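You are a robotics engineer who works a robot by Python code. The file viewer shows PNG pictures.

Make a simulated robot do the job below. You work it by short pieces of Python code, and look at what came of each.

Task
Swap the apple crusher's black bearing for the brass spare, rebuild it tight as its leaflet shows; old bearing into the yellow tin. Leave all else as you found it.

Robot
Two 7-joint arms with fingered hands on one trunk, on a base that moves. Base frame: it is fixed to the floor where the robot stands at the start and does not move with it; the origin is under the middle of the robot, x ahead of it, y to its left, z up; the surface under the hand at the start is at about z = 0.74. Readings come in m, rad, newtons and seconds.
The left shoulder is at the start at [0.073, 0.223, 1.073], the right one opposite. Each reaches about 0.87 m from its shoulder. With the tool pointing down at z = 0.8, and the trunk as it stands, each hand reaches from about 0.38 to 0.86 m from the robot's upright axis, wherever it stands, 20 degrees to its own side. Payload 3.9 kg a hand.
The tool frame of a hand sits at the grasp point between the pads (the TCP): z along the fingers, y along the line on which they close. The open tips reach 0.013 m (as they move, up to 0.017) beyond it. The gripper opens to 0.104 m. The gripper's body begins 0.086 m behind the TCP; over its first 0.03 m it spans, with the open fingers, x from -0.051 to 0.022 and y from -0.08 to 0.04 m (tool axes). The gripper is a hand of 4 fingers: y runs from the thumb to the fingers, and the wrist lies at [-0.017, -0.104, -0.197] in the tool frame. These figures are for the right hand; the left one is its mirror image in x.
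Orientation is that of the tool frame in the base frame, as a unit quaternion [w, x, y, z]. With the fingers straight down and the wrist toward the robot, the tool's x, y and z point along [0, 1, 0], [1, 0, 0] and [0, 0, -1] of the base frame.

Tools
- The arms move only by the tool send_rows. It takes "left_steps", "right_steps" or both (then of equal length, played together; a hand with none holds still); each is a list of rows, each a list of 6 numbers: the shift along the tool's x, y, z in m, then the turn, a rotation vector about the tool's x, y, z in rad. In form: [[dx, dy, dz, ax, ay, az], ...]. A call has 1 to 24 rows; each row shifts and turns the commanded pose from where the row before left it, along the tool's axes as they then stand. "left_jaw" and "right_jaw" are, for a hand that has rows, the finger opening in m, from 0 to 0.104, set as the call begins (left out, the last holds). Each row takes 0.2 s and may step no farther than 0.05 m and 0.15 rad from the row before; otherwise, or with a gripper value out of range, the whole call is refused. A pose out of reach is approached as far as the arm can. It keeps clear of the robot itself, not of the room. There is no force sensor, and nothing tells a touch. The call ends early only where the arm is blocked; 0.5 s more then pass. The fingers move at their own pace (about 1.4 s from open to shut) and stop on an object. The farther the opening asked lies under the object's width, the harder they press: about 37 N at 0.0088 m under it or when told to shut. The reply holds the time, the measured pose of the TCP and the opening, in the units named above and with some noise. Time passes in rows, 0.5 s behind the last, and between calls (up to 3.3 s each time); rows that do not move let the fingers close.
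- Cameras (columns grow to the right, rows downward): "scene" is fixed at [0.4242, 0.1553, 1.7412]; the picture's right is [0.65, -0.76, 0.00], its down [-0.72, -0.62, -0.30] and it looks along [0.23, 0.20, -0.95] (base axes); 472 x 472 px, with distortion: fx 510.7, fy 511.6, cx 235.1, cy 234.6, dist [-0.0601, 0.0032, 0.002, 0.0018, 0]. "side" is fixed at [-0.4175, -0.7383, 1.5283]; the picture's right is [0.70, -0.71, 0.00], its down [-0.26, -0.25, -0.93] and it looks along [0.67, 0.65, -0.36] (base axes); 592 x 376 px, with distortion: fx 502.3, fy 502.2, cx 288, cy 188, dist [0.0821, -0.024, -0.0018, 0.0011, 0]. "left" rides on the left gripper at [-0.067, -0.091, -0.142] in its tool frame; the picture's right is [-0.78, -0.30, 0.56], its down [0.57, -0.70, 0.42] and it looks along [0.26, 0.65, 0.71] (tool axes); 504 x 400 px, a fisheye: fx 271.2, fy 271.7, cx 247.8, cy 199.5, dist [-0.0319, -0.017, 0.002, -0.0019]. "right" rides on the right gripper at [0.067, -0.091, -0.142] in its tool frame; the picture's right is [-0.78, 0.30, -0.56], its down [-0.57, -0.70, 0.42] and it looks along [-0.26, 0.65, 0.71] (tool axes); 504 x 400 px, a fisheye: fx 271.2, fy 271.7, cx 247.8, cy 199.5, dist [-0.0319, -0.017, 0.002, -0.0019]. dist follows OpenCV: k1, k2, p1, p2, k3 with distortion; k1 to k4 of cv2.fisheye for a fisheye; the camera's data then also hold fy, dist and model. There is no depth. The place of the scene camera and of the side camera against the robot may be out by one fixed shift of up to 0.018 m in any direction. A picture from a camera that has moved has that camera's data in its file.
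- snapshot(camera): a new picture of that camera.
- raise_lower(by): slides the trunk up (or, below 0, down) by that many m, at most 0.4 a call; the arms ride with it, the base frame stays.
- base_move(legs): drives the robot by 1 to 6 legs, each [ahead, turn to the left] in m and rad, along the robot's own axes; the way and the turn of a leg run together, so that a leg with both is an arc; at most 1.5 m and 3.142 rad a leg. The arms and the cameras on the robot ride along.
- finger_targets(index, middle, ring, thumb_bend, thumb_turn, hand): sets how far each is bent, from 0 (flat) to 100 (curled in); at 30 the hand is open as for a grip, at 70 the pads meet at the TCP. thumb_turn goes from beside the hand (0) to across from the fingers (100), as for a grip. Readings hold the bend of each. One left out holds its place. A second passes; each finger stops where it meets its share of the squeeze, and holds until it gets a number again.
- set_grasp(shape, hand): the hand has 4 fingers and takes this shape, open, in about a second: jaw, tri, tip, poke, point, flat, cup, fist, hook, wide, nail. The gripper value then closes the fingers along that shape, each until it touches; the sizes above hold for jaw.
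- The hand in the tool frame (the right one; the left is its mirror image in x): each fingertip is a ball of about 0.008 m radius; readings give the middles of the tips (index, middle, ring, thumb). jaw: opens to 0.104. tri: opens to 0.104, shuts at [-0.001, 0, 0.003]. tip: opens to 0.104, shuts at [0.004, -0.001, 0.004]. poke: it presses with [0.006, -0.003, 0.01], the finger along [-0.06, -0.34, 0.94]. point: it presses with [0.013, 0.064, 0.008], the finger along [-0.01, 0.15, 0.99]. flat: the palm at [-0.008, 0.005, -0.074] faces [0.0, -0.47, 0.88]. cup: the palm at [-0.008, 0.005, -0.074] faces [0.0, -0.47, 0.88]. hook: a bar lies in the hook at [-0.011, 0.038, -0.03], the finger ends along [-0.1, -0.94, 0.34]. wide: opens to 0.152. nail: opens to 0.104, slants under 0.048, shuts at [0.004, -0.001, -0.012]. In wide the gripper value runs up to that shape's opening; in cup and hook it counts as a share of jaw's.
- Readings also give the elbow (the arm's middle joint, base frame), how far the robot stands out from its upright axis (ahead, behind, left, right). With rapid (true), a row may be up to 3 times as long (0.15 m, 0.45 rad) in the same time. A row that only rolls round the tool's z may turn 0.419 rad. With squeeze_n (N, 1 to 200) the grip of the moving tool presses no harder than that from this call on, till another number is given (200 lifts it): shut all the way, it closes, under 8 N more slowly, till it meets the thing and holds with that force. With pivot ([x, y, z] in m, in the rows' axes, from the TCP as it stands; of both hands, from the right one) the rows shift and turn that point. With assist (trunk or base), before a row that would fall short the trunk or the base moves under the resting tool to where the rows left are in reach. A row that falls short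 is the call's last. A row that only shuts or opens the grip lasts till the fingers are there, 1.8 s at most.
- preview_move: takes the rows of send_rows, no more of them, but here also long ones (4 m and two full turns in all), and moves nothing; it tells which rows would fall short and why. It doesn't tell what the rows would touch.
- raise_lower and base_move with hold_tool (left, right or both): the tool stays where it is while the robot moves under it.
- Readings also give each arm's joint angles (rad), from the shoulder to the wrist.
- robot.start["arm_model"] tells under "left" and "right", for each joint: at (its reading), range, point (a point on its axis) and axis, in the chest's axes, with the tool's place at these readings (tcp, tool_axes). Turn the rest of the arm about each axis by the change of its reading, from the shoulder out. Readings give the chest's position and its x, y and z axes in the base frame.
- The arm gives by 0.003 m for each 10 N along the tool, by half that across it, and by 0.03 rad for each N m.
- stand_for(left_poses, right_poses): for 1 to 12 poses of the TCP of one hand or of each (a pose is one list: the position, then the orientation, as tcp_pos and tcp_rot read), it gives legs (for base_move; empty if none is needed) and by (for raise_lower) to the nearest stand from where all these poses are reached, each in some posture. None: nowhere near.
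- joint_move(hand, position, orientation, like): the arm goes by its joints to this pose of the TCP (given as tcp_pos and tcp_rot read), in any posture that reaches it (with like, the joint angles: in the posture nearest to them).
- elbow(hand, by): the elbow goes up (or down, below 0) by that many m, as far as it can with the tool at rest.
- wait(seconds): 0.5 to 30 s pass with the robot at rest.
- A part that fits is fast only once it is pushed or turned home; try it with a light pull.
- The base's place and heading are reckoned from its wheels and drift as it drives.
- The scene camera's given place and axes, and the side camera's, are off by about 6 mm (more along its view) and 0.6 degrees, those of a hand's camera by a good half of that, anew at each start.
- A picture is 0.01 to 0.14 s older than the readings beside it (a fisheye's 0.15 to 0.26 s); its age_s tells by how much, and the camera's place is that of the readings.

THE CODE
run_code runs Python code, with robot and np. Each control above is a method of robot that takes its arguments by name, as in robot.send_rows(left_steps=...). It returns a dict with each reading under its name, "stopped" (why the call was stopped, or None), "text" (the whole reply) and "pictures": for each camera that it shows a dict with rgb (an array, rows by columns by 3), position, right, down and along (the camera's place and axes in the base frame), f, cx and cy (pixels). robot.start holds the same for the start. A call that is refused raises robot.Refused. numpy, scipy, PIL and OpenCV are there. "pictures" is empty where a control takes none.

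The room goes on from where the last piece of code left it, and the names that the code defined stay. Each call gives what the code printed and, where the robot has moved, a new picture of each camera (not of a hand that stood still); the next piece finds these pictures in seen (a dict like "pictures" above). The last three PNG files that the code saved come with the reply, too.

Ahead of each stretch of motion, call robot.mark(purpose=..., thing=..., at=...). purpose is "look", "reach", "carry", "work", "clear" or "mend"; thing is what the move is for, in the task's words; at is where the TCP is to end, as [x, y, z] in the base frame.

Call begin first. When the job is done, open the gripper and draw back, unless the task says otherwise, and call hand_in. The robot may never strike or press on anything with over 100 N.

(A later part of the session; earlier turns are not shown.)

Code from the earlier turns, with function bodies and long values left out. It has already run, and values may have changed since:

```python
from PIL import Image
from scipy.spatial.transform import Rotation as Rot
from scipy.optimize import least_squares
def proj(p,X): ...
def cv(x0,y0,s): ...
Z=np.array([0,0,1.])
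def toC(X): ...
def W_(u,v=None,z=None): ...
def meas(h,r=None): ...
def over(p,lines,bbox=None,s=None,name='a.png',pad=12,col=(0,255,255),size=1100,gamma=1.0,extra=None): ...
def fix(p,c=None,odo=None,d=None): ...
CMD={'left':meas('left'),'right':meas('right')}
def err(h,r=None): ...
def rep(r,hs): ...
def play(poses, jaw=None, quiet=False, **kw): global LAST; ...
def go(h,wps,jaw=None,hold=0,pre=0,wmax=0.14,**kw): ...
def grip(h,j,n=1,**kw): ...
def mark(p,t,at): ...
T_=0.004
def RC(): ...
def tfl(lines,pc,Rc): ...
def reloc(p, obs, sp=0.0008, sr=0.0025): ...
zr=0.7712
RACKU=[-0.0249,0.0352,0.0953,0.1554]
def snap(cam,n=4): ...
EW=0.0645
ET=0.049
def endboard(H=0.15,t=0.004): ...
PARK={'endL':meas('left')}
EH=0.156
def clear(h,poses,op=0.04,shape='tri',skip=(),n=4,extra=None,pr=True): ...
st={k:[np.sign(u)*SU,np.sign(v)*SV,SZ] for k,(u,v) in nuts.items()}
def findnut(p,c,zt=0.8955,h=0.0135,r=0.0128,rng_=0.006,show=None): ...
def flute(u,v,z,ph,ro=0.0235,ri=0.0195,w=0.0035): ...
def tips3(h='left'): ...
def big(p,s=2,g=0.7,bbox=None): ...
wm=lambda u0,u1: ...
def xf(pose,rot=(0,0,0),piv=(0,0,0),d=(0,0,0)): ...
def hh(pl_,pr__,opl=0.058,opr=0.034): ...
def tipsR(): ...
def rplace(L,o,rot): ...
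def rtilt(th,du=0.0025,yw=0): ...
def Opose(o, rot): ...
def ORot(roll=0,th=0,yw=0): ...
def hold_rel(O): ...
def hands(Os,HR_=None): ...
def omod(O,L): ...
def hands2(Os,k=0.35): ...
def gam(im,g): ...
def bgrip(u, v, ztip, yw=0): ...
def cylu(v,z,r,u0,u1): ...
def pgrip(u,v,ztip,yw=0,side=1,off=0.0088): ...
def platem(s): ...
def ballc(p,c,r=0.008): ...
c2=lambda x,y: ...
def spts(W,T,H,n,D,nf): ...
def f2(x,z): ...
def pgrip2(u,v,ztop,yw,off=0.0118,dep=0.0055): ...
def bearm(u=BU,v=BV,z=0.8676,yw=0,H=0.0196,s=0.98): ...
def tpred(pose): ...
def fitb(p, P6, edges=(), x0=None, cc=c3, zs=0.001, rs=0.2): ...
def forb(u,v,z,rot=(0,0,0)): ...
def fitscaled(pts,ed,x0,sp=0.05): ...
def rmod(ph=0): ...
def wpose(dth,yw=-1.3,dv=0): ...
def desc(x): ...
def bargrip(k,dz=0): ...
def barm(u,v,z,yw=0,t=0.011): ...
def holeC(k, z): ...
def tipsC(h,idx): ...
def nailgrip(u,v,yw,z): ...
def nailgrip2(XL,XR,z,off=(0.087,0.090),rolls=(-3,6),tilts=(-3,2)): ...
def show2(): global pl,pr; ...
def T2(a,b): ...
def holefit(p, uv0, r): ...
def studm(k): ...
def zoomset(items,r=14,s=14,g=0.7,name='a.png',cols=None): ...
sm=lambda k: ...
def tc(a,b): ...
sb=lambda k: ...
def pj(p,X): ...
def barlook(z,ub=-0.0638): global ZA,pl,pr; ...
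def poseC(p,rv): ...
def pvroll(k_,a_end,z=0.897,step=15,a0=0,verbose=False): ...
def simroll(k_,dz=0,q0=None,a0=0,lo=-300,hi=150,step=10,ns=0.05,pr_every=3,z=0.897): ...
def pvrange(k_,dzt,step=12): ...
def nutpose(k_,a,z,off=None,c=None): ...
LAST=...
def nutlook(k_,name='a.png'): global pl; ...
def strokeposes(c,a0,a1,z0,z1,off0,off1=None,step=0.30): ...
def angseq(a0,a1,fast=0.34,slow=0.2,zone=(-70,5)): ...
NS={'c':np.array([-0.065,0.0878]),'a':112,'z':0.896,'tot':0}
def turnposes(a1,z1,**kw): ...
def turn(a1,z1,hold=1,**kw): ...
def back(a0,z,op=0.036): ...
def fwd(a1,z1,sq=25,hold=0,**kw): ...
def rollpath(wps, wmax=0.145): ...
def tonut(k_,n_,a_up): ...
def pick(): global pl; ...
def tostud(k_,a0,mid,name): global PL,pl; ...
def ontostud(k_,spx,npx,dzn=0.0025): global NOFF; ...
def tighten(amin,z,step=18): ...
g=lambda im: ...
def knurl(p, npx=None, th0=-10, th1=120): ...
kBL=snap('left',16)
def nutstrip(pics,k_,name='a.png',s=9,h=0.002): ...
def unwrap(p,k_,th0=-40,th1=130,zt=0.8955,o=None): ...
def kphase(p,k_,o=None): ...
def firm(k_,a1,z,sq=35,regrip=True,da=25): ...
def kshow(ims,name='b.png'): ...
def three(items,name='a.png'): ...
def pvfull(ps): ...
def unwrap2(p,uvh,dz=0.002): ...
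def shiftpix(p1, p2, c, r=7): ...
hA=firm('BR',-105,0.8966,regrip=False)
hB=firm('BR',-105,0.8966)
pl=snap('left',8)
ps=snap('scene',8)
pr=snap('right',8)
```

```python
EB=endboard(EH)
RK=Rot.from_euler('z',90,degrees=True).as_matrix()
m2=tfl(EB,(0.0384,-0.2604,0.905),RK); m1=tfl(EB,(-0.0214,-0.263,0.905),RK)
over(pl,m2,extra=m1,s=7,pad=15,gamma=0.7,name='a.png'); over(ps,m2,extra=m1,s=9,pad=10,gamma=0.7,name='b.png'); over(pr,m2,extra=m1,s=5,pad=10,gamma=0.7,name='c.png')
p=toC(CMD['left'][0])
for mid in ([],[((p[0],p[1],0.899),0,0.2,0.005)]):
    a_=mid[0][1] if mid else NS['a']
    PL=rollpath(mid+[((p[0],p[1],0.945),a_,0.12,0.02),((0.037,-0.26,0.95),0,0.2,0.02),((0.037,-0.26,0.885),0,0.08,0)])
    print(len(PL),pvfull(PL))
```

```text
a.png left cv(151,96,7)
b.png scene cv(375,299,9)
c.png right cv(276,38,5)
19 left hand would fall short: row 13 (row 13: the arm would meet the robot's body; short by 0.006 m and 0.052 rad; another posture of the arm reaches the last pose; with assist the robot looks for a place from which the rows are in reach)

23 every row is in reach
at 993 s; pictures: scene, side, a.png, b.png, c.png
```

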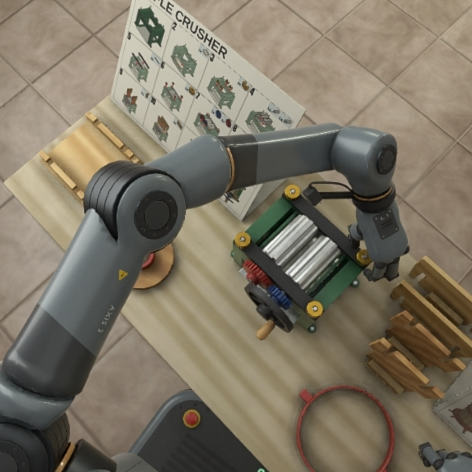

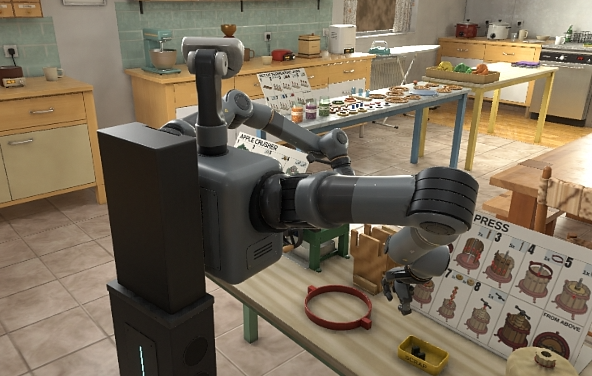

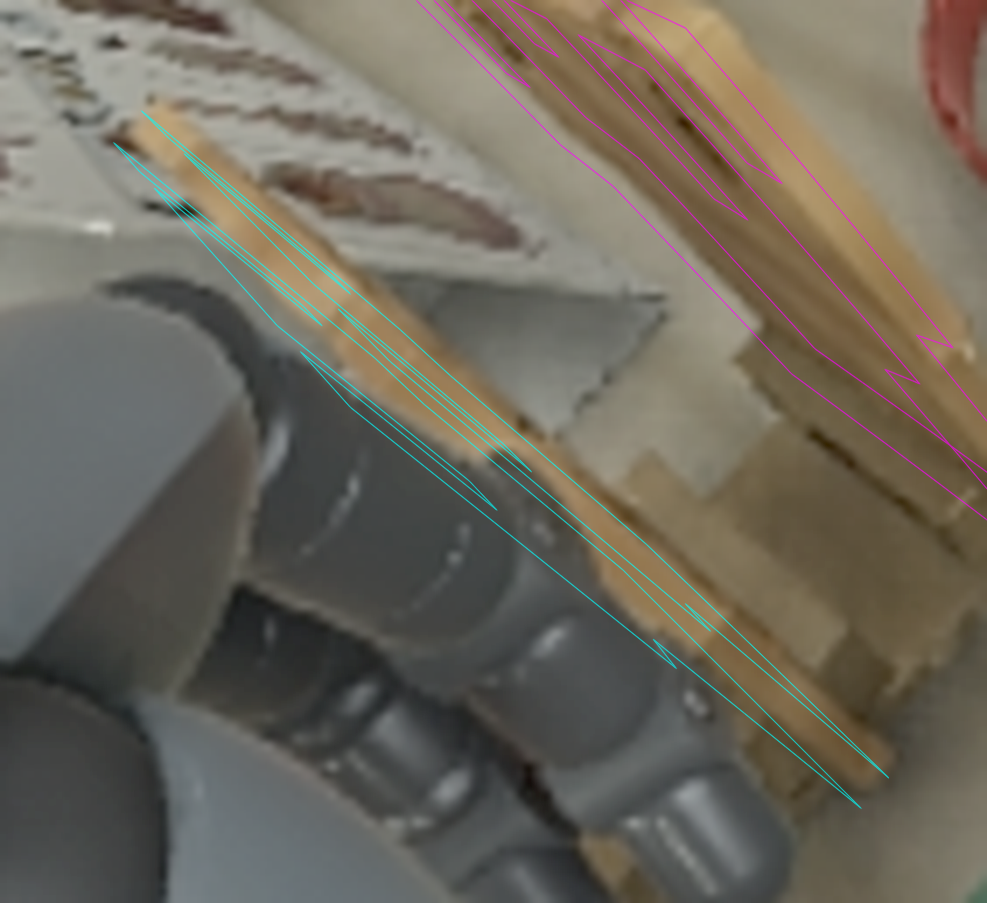

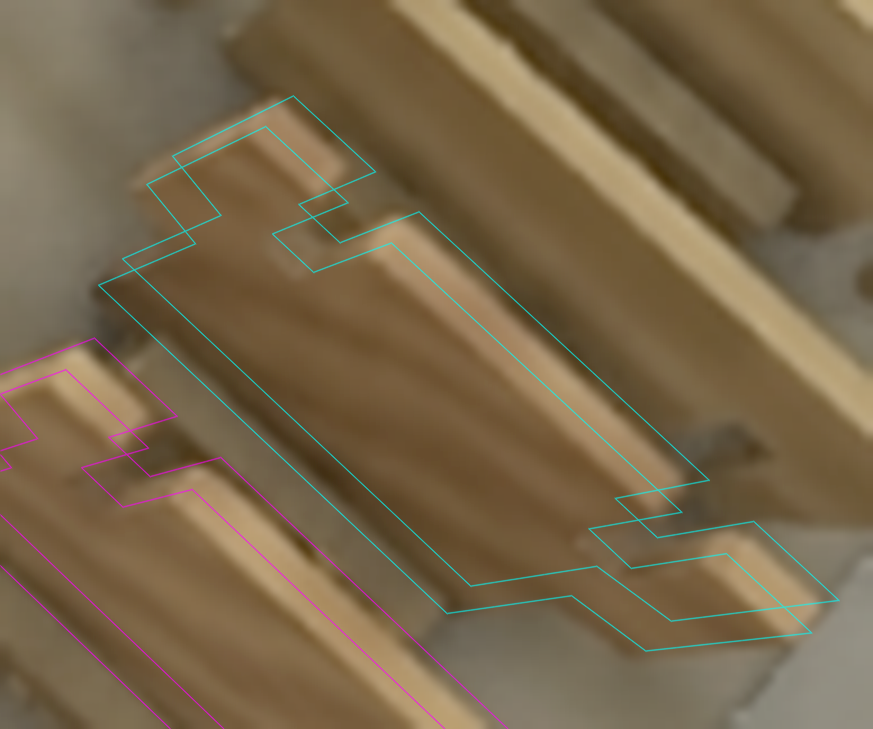

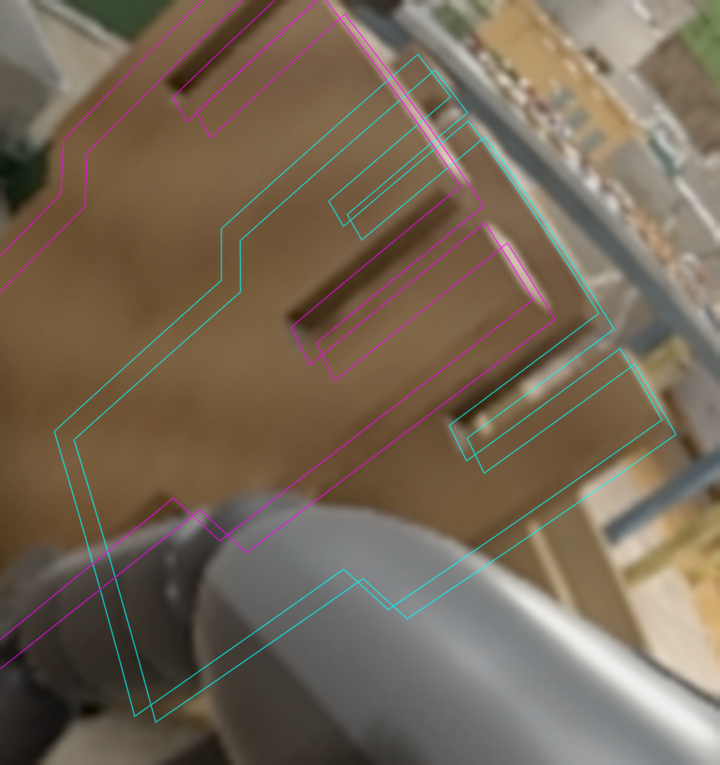

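```python
mark('clear','thumb nut (back right)',CMD['left'][0]+0.04*Z)
back(0,0.900,op=0.036); rep(LAST,['left'])
p=toC(CMD['left'][0]); GE=np.array([0.0335,-0.2612,0.887])
PL=rollpath([((p[0],p[1],0.94),0,0.12,0.02),((0.0335,-0.2612,0.945),0,0.2,0.025),(GE,0,0.08,0)])
t=pvfull(PL); print(len(PL),t); clear('left',PL[2:],0.034,'tri',skip=('frame',)); print(hh(PL[-1],CMD['right'],0.034,0.034))
if t.startswith('every row'):
    mark('reach','left end board',W_(GE))
    play({'left':PL+PL[-1:]},{'left':0.032})
    pl=snap('left',8); pr=snap('right',8); ps=snap('scene',6)
    m2=tfl(EB,(0.035,-0.2585,0.905),RK)
    Image.fromarray(big(pl,2.2,0.7)).save('a.png'); over(pl,m2,s=4,pad=25,gamma=0.7,name='b.png'); over(pr,m2,s=5,pad=25,gamma=0.7,name='c.png')
```

```text
left t=994.8 C=[ 64.8 -85.  899.8] roll=-0.1 err mm=[ 1.9  3.6 -0.2] deg=[ 0.4  0.1 -0.1] open=0.0369 q=[ 2.3   0.52 -2.54  1.94  0.89 -0.38  2.19] 
10 every row is in reach

clear: rackends -30mm(row 7, z3) | racksides 37mm(row 7, z4) | rollR 88mm(row 0, z4) | pleaf 89mm(row 7, z-50)
(np.float64(111.2), array([-0.071, -0.098, -0.15 ]), array([-0.014, -0.005, -0.105]))
left t=997.4 C=[  33.6 -259.2  883.9] roll=-0.2 err mm=[ 0.1  2.  -3.1] deg=[ 0.5  0.  -0.2] open=0.0318 q=[ 2.21  0.22 -2.16  1.76  1.24 -0.7   2.05] 
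b.png left cv(141,150,4)
c.png right cv(259,21,5)
at 997 s; pictures: scene, left, side, a.png, b.png, c.png
```

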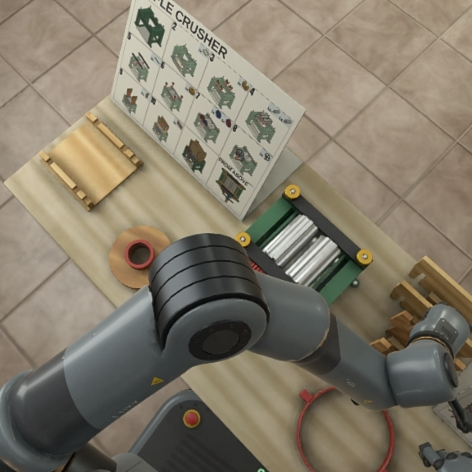

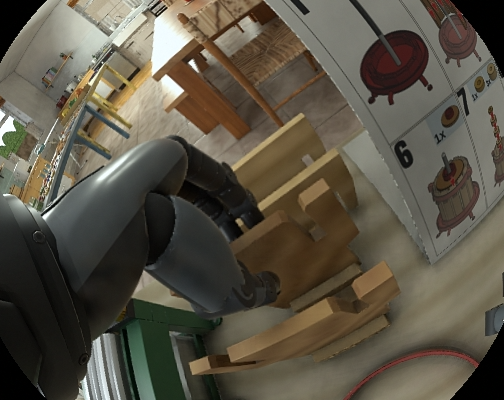

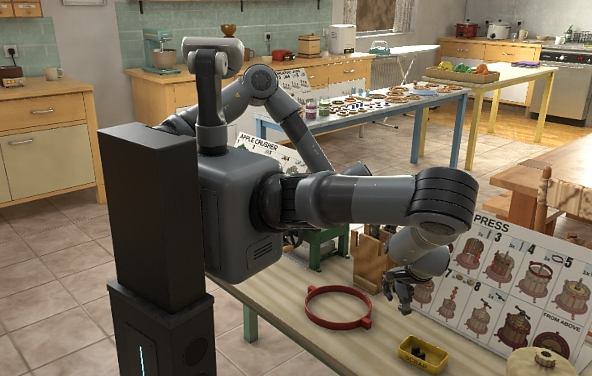

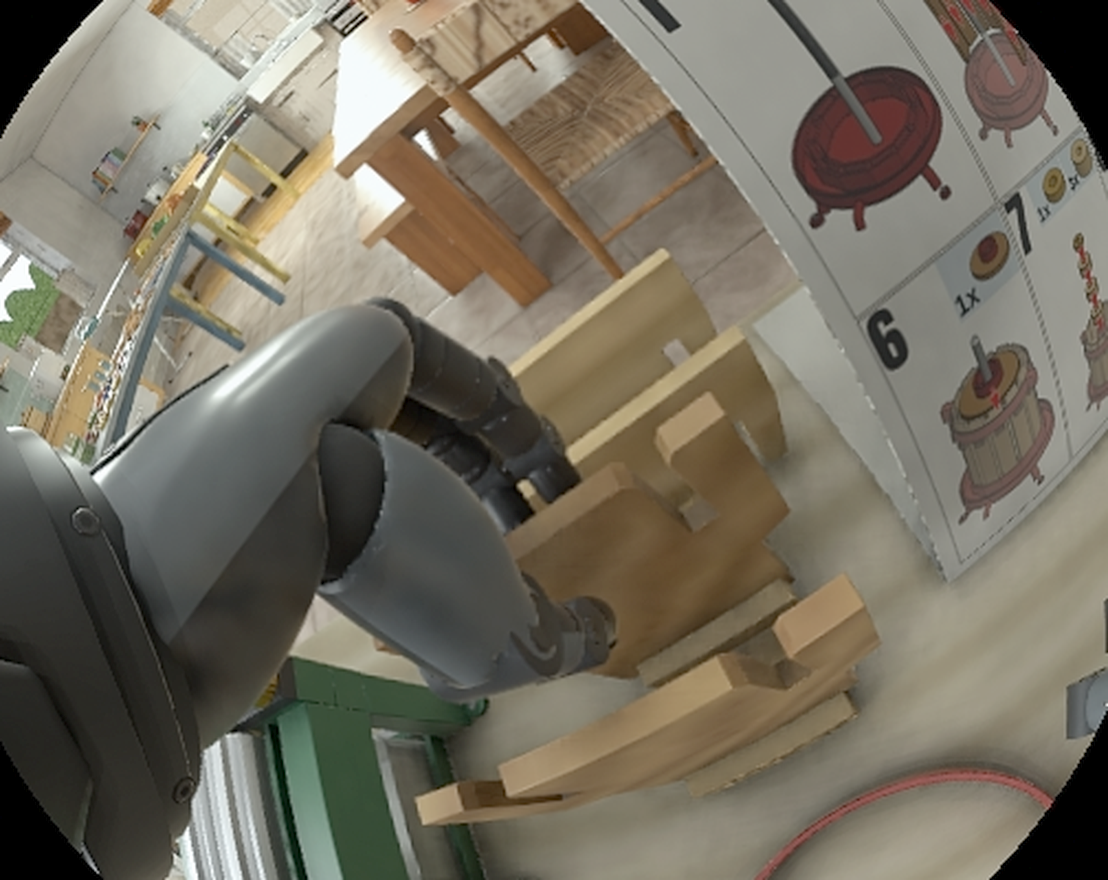

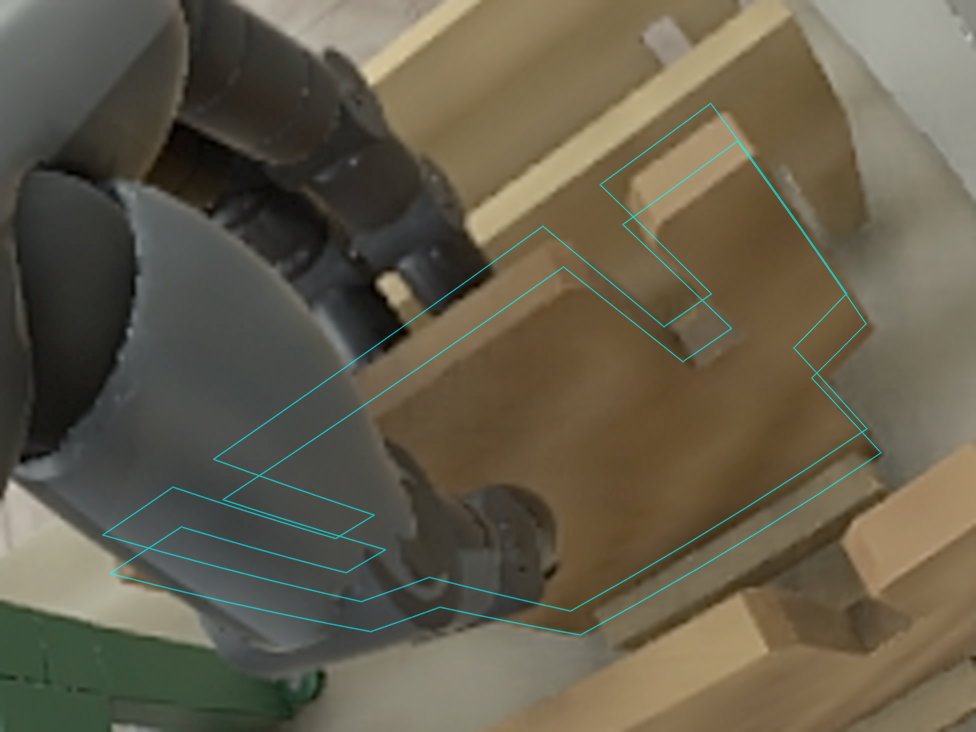

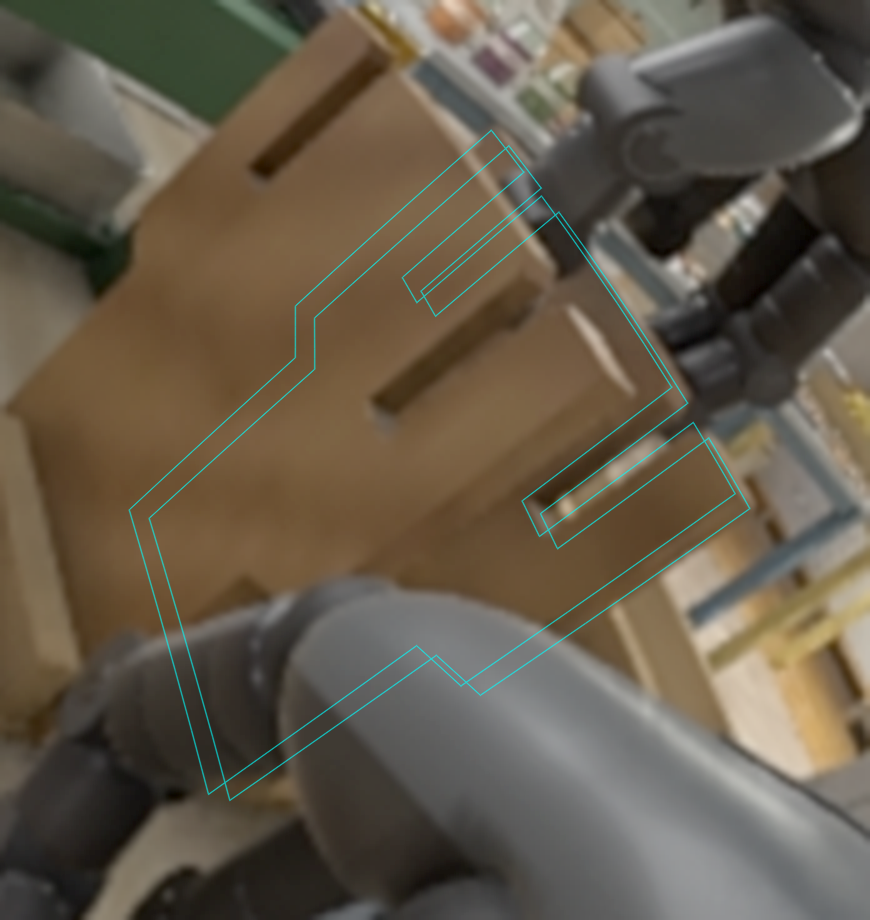

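```python
grip('left',0.0,squeeze_n=25); print(LAST['left_fingertips'])
p=toC(CMD['left'][0]); ZB0=0.905-EH  # foot height in the rack
dzb=p[2]-0.003-ZB0; print('TCP over foot',dzb)
def endpath(vg,z1=1.055):
    p=toC(CMD['left'][0]); hv=np.array([-0.0025,vg-0.002,0.892+dzb+0.002])
    return rollpath([(p+[0.001,0,0.035],0,0.06,0.01),((p[0]+0.001,p[1]+0.005,z1),-4,0.18,0.025),((hv[0],hv[1]-0.005,z1),-90,0.2,0.015),(hv,-90,0.08,0)]),hv
PL,hv=endpath(0.0652); t=pvfull(PL); print(len(PL),t); clear('left',PL[6:],0.01,'tri')
```

```text
left t=999.1 C=[  33.9 -259.6  883.9] roll=-0.4 err mm=[ 0.4  1.6 -3.1] deg=[ 0.5  0.  -0.4] open=0.0058 q=[ 2.21  0.22 -2.16  1.75  1.24 -0.7   2.05] 
[[-0.0072, 0.0065, 0.0044], [0.0106, 0.0075, 0.0039], [0.0297, -0.0063, -0.0536], [0.0, -0.0146, 0.0031]]
TCP over foot 0.135
19 every row is in reach

clear: rollL 129mm(row 12, z4) | rackends 135mm(row 0, z4) | red 139mm(row 12, z4) | leaf 139mm(row 12, z3)
at 999 s; pictures: scene, left, side
```

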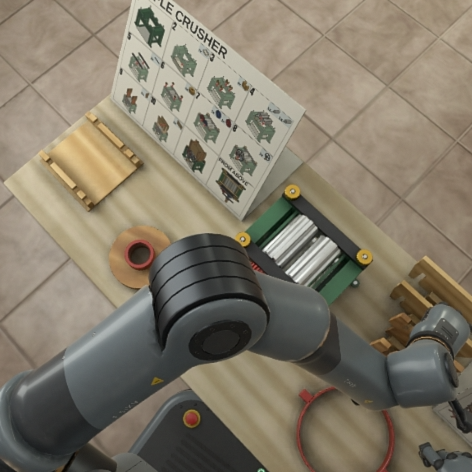

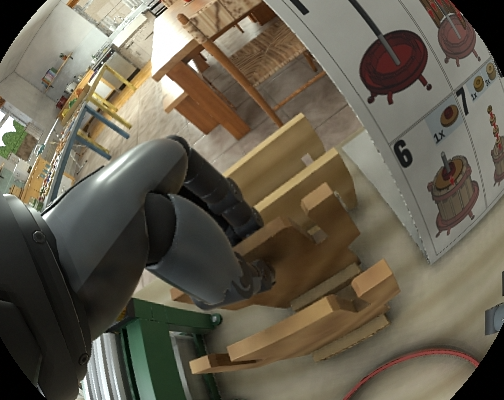

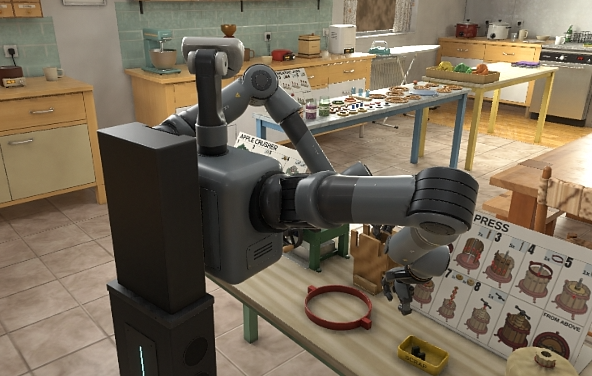

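```python
def endpath(vg,z1=1.056):
    p=toC(CMD['left'][0]); hv=np.array([-0.0025,vg-0.004,0.903+dzb+0.002])
    return rollpath([(p+[0.0,0,0.035],0,0.06,0.01),((p[0]+0.001,p[1]+0.005,z1),-4,0.18,0.025),((hv[0],hv[1]-0.005,z1),-90,0.2,0.012),(hv,-90,0.08,0)]),hv
PL,hv=endpath(0.0652)
mark('carry','left end board',W_((0,0.0652,0.972)))
play({'left':PL+PL[-1:]}); NS['a']=-90
pl=snap('left',10); ps=snap('scene',8)
def grooves(z=0.865):
    o=[]
    for s in (1,-1):
        for v in (0.060,0.070): o.append(np.linspace([-0.0523,s*v,z],[0.0523,s*v,z],12))
    return o
P,R=meas('left'); pc=toC(P)+[0,0.003,0.021]
mB=tfl(EB,pc,np.eye(3))
over(pl,mB,extra=grooves()[:2],s=4,pad=25,gamma=0.7,name='b.png'); over(ps,mB,extra=grooves()[:2],s=7,pad=15,gamma=0.7,name='c.png'); Image.fromarray(big(pl,2.2,0.7)).save('a.png')
```

```text
left t=1003.2 C=[   1.4   63.1 1038.7] roll=-90.1 err mm=[ 3.9  1.9 -1.3] deg=[ 0.1  0.2 -0.1] open=0.0017 q=[ 1.74  1.28 -1.52  1.64  2.49 -1.26 -1.13] 
b.png left cv(142,155,4)
c.png scene cv(234,140,7)
at 1003 s; pictures: scene, left, side, b.png, c.png, a.png
```

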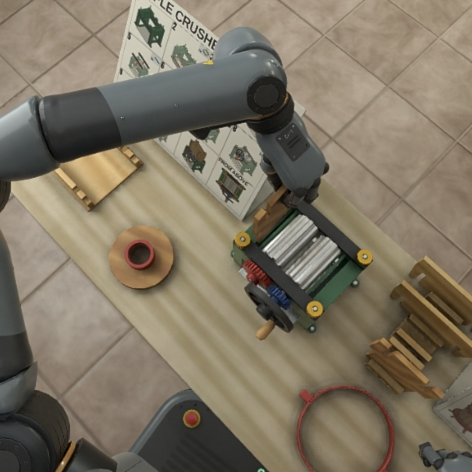

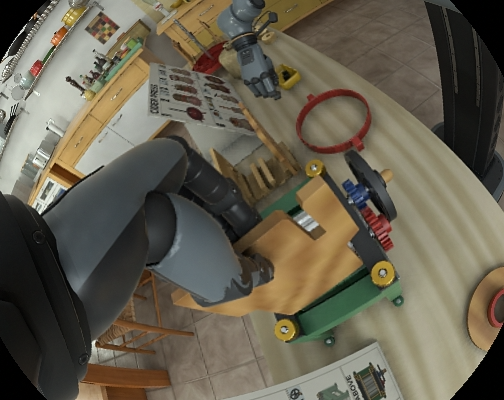

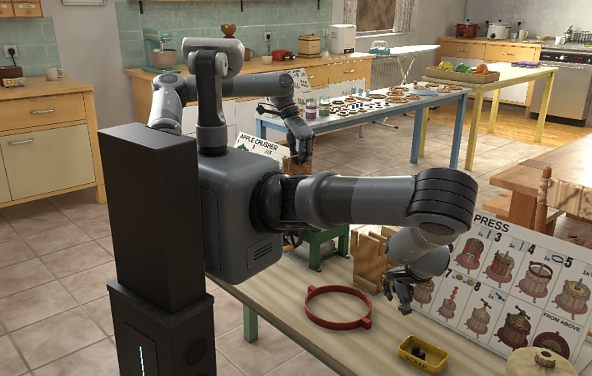

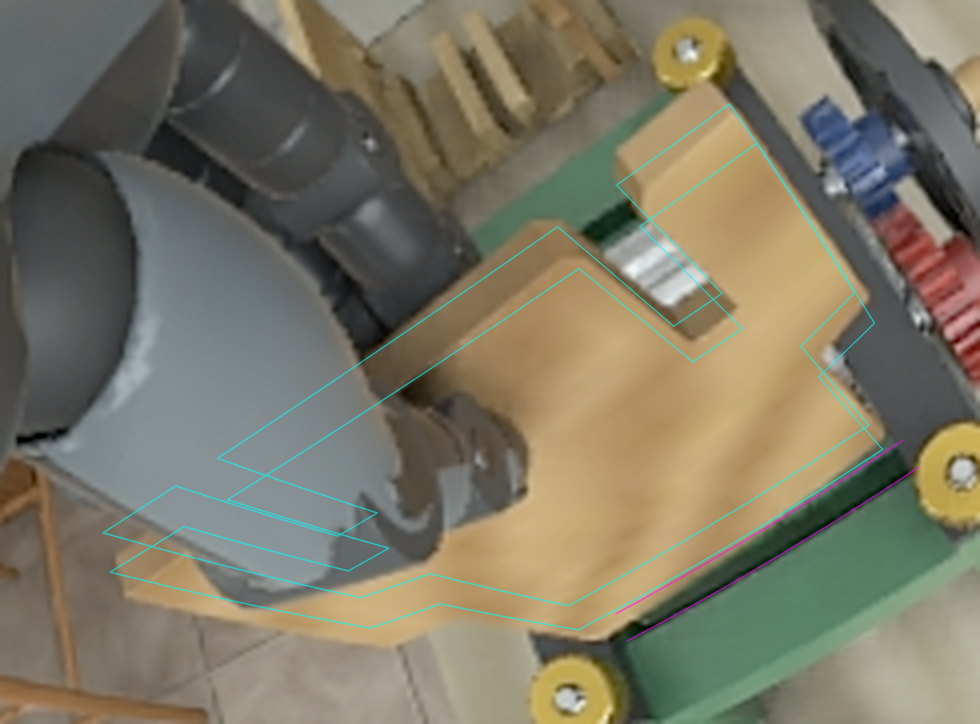

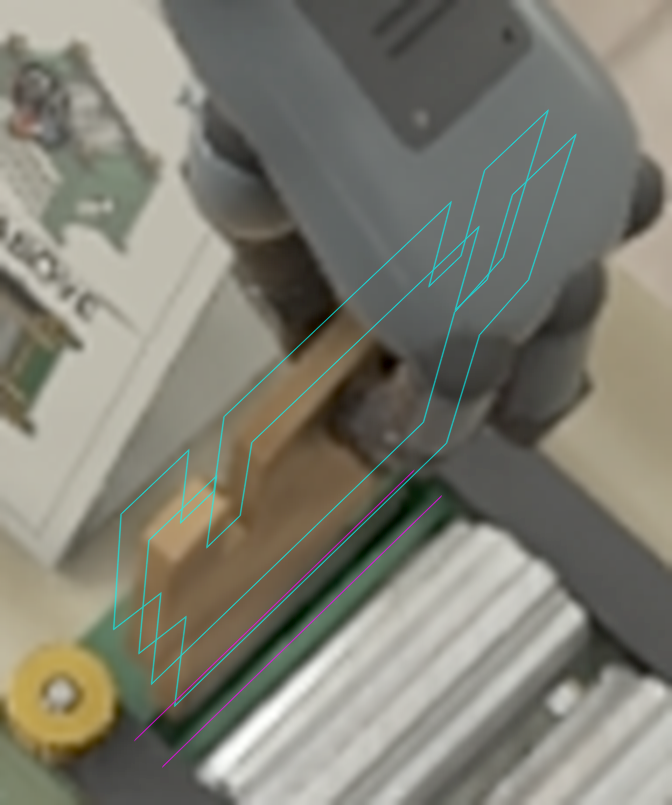

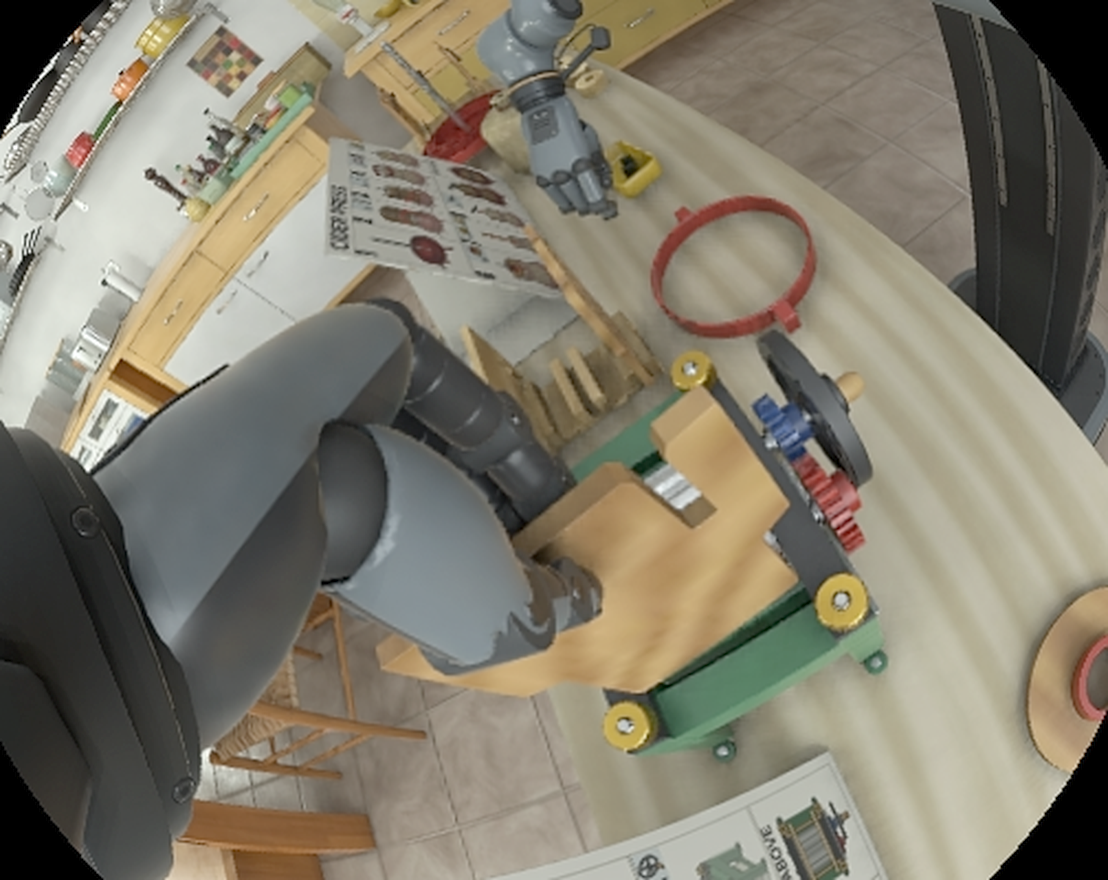

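```python
Image.fromarray(big(pl,9,0.8,(265,168,385,290))).save('a.png'); Image.fromarray(big(pl,8,0.8,(165,275,315,335))).save('b.png'); Image.fromarray(big(ps,14,0.8,(245,175,305,255))).save('c.png')
```

```text
at 1003 s; pictures: a.png, b.png, c.png
```

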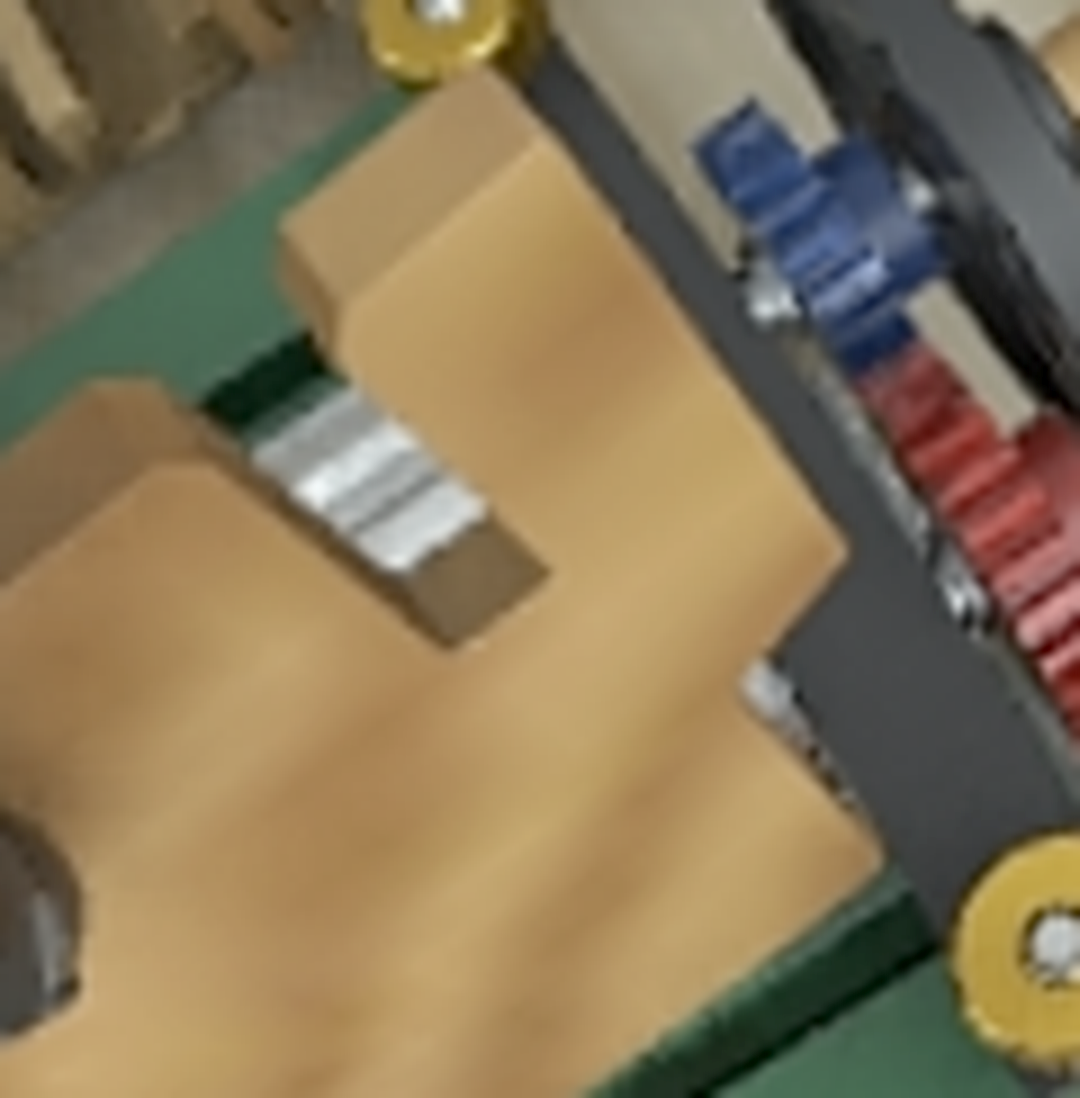

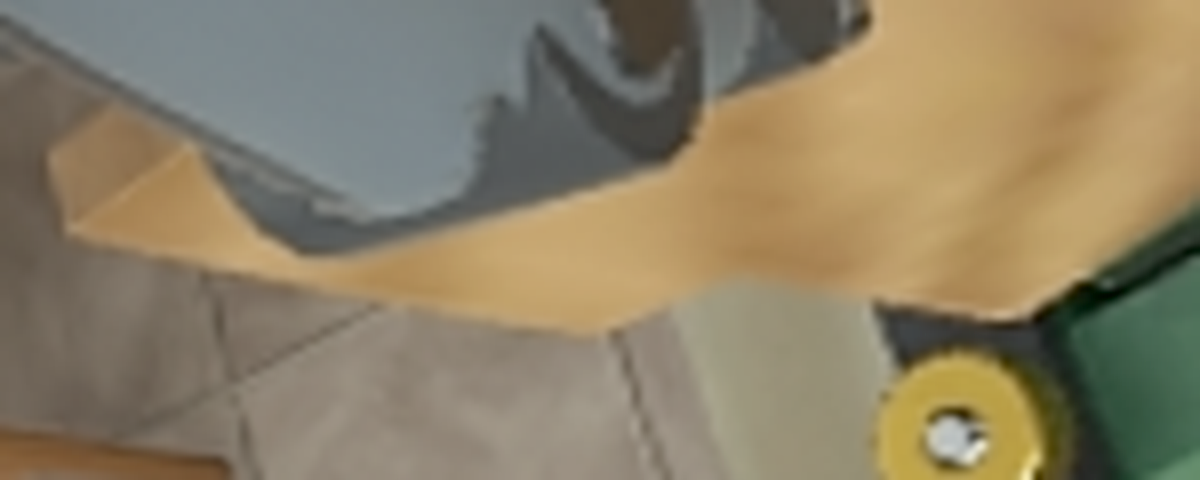

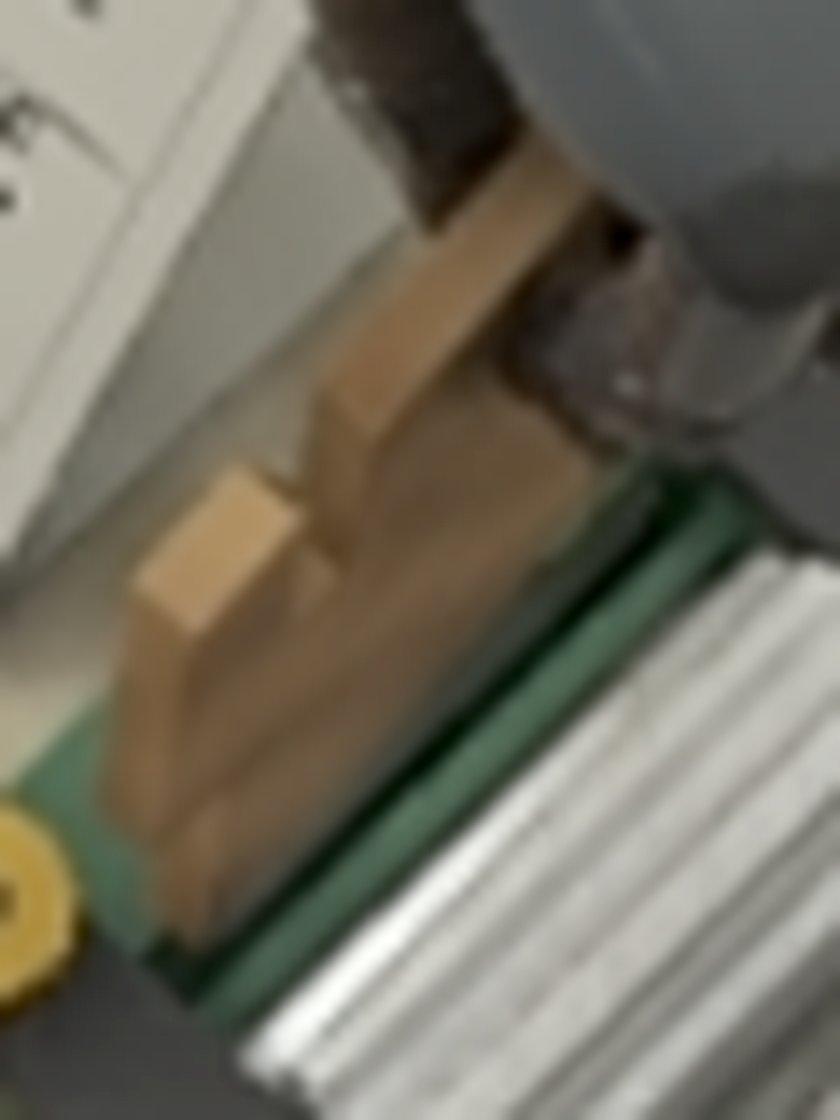

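```python
A=cv(265,168,9); B=cv(165,275,8); Cs=cv(245,175,14)
def nutobs(p,ks,zt=0.8955):
    o=[]
    for k_ in ks:
        c,s_=findnut(p,st[k_][:2],zt=zt,r=0.0131); o.append((pj(p,c),np.array([*st[k_][:2],zt]))); print(p['cam'],k_,((c[:2]-st[k_][:2])*1000).round(1),round(s_,2))
    return o
ol=nutobs(pl,['FL','BL','FR']); os_=nutobs(ps,['FL','FR','BR'])
reloc(pl,ol,sp=0.0012,sr=0.004)
t=0.004
def ebpts(g):
    ew,et,zs,zt_,H_,sd=g
    return [(pl,A(485,65),(-ew,-t,0)),(pl,A(548,138),(-ew,t,0)),(pl,A(848,553),(-ew,t,-zs)),(pl,A(738,682),(-et,t,-zt_)),(pl,A(884,862),(-et,t,-H_)),
            (pl,A(455,650),(-0.0343,t,-sd)),(pl,A(552,573),(-0.0447,t,-sd)),
            (pl,B(48,155),(ew,-t,0)),(pl,B(70,232),(ew,t,0)),(pl,B(595,338),(ew,t,-zs)),(pl,B(735,275),(et,t,-zt_)),(pl,B(1022,323),(et,t,-H_)),
            (ps,Cs(133,577),(-ew,t,0)),(ps,Cs(190,632),(-ew,-t,0)),(ps,Cs(100,810),(-ew,t,-zs))]
def fitshape(ptsf,g0,gs,x0):
    fx={}
    def f(x):
        res=[]
        for p_,uv,l in ptsf(x[6:]):
            q=fx.setdefault(id(p_),fix(p_)); res+=list((proj(q,W_(x[:3]+Rot.from_rotvec(x[3:6]).apply(l)))[0]-uv)*(1 if p_['cam']!='scene' else 0.6))
        return np.r_[np.array(res)/0.4,(x[6:]-g0)/gs]
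    s=least_squares(f,np.r_[x0,g0],x_scale=0.01); sd=np.sqrt(np.diag(np.linalg.inv(s.jac.T@s.jac)))
    print('pos',(s.x[:3]*1000).round(1),'rot',np.degrees(s.x[3:6]).round(1),'shape',(s.x[6:]*1000).round(1),'\nsd',(sd[:3]*1000).round(1),np.degrees(sd[3:6]).round(1),'\nres',(s.fun[:-len(g0)]*0.4).round(1))
    return s.x[:3],Rot.from_rotvec(s.x[3:6]).as_matrix(),s.x[6:]
pc,Rc,gE=fitshape(ebpts,np.array([0.0645,0.049,0.0775,0.0845,0.156,0.045]),np.array([0.0007,0.001,0.005,0.005,0.003,0.003]),np.r_[0,0.065,1.06,0,0,0])
print('foot',pc+Rc@[0,0,-gE[4]])
```

```text
left FL [ 1.1 -0.7] 0.72
left BL [ 1.2 -0.2] 0.74
left FR [1.  0.2] 0.62
scene FL [ 0.8 -0.6] 0.74
scene FR [ 0.8 -2. ] 0.63
scene BR [ 0.1 -0.7] 0.76
reloc [ 0.0004 -0.     -0.0006 -0.0011 -0.0013  0.0007] [ 0.2  0.2  0.1 -0.1 -0.2 -0.1]
pos [   0.2   66.1 1058.8] rot [0.6 1.  4.9] shape [ 64.1  49.   77.4  84.9 158.4  44.6] 
sd [0.3 0.3 0.5] [0.2 0.2 0.1] 
res [-0.2 -0.7  0.3 -0.3 -0.6  0.1 -0.5  0.5  0.8  0.  -0.7  0.7  0.1 -0.   0.5  0.2  0.1  0.1  0.3 -0.6 -0.   0.1 -0.5 -0.1 -0.5  0.1 -0.4 -0.2 -0.4  0. ]
foot [-0.0025  0.0675  0.9004]
at 1003 s; pictures: none, as the robot has not moved
```

```python
EH2=0.1575; EB=endboard(EH2)
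def moveobj(h,cur,tgt,base=None):
    # rigid move that takes the held thing from cur=(pos,R) to tgt, in the crusher frame
    P,R=base or CMD[h]; Q=RC()@tgt[1]@cur[1].T@RC().T
    return W_(tgt[0])+Q@(P-W_(cur[0])),Q@R
cur=(pc,Rc); tg=(np.array([0,0.0652,0.871+EH2]),np.eye(3))
T=moveobj('left',cur,tg)
go('left',[(*xf(T,d=(0,0,0.020)),0.04,0.005),(*T,0.04,0)],hold=1)
def boardlook(tg,L,ex,h='left',ks=('FL','BL'),bbox=(255,225,400,350)):
    global pl,ps
    pl=snap(h,10); ps=snap('scene',8)
    try: reloc(pl,nutobs(pl,ks),sp=0.0012,sr=0.004)
    except Exception as e: print(e)
    m=tfl(L,*tg)
    over(pl,m,extra=ex,s=4,pad=25,gamma=0.7,name='a.png'); over(pl,m,extra=ex,bbox=bbox,s=8,gamma=0.6,name='b.png'); over(ps,m,extra=ex,s=7,pad=15,gamma=0.7,name='c.png')
boardlook(tg,EB,grooves()[:2])
```

```text
left t=1004.3 C=[   1.    62.4 1008.9] roll=-95.2 err mm=[ 3.9  2.  -0.8] deg=[ 0.3  0.1 -0.2] open=0.0017 q=[ 1.67  1.26 -1.5   1.64  2.48 -1.26 -1.24] 
left FL [ 1.  -0.6] 0.72
left BL [ 0.5 -0.4] 0.74
reloc [ 0.0003 -0.0003 -0.0007 -0.0001 -0.0014 -0.0001] [ 0.2 -0.1 -0.1  0. ]
a.png left cv(145,148,4)
b.png left cv(255,225,8)
c.png scene cv(234,150,7)
at 1004 s; pictures: scene, left, side, a.png, b.png, c.png
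```

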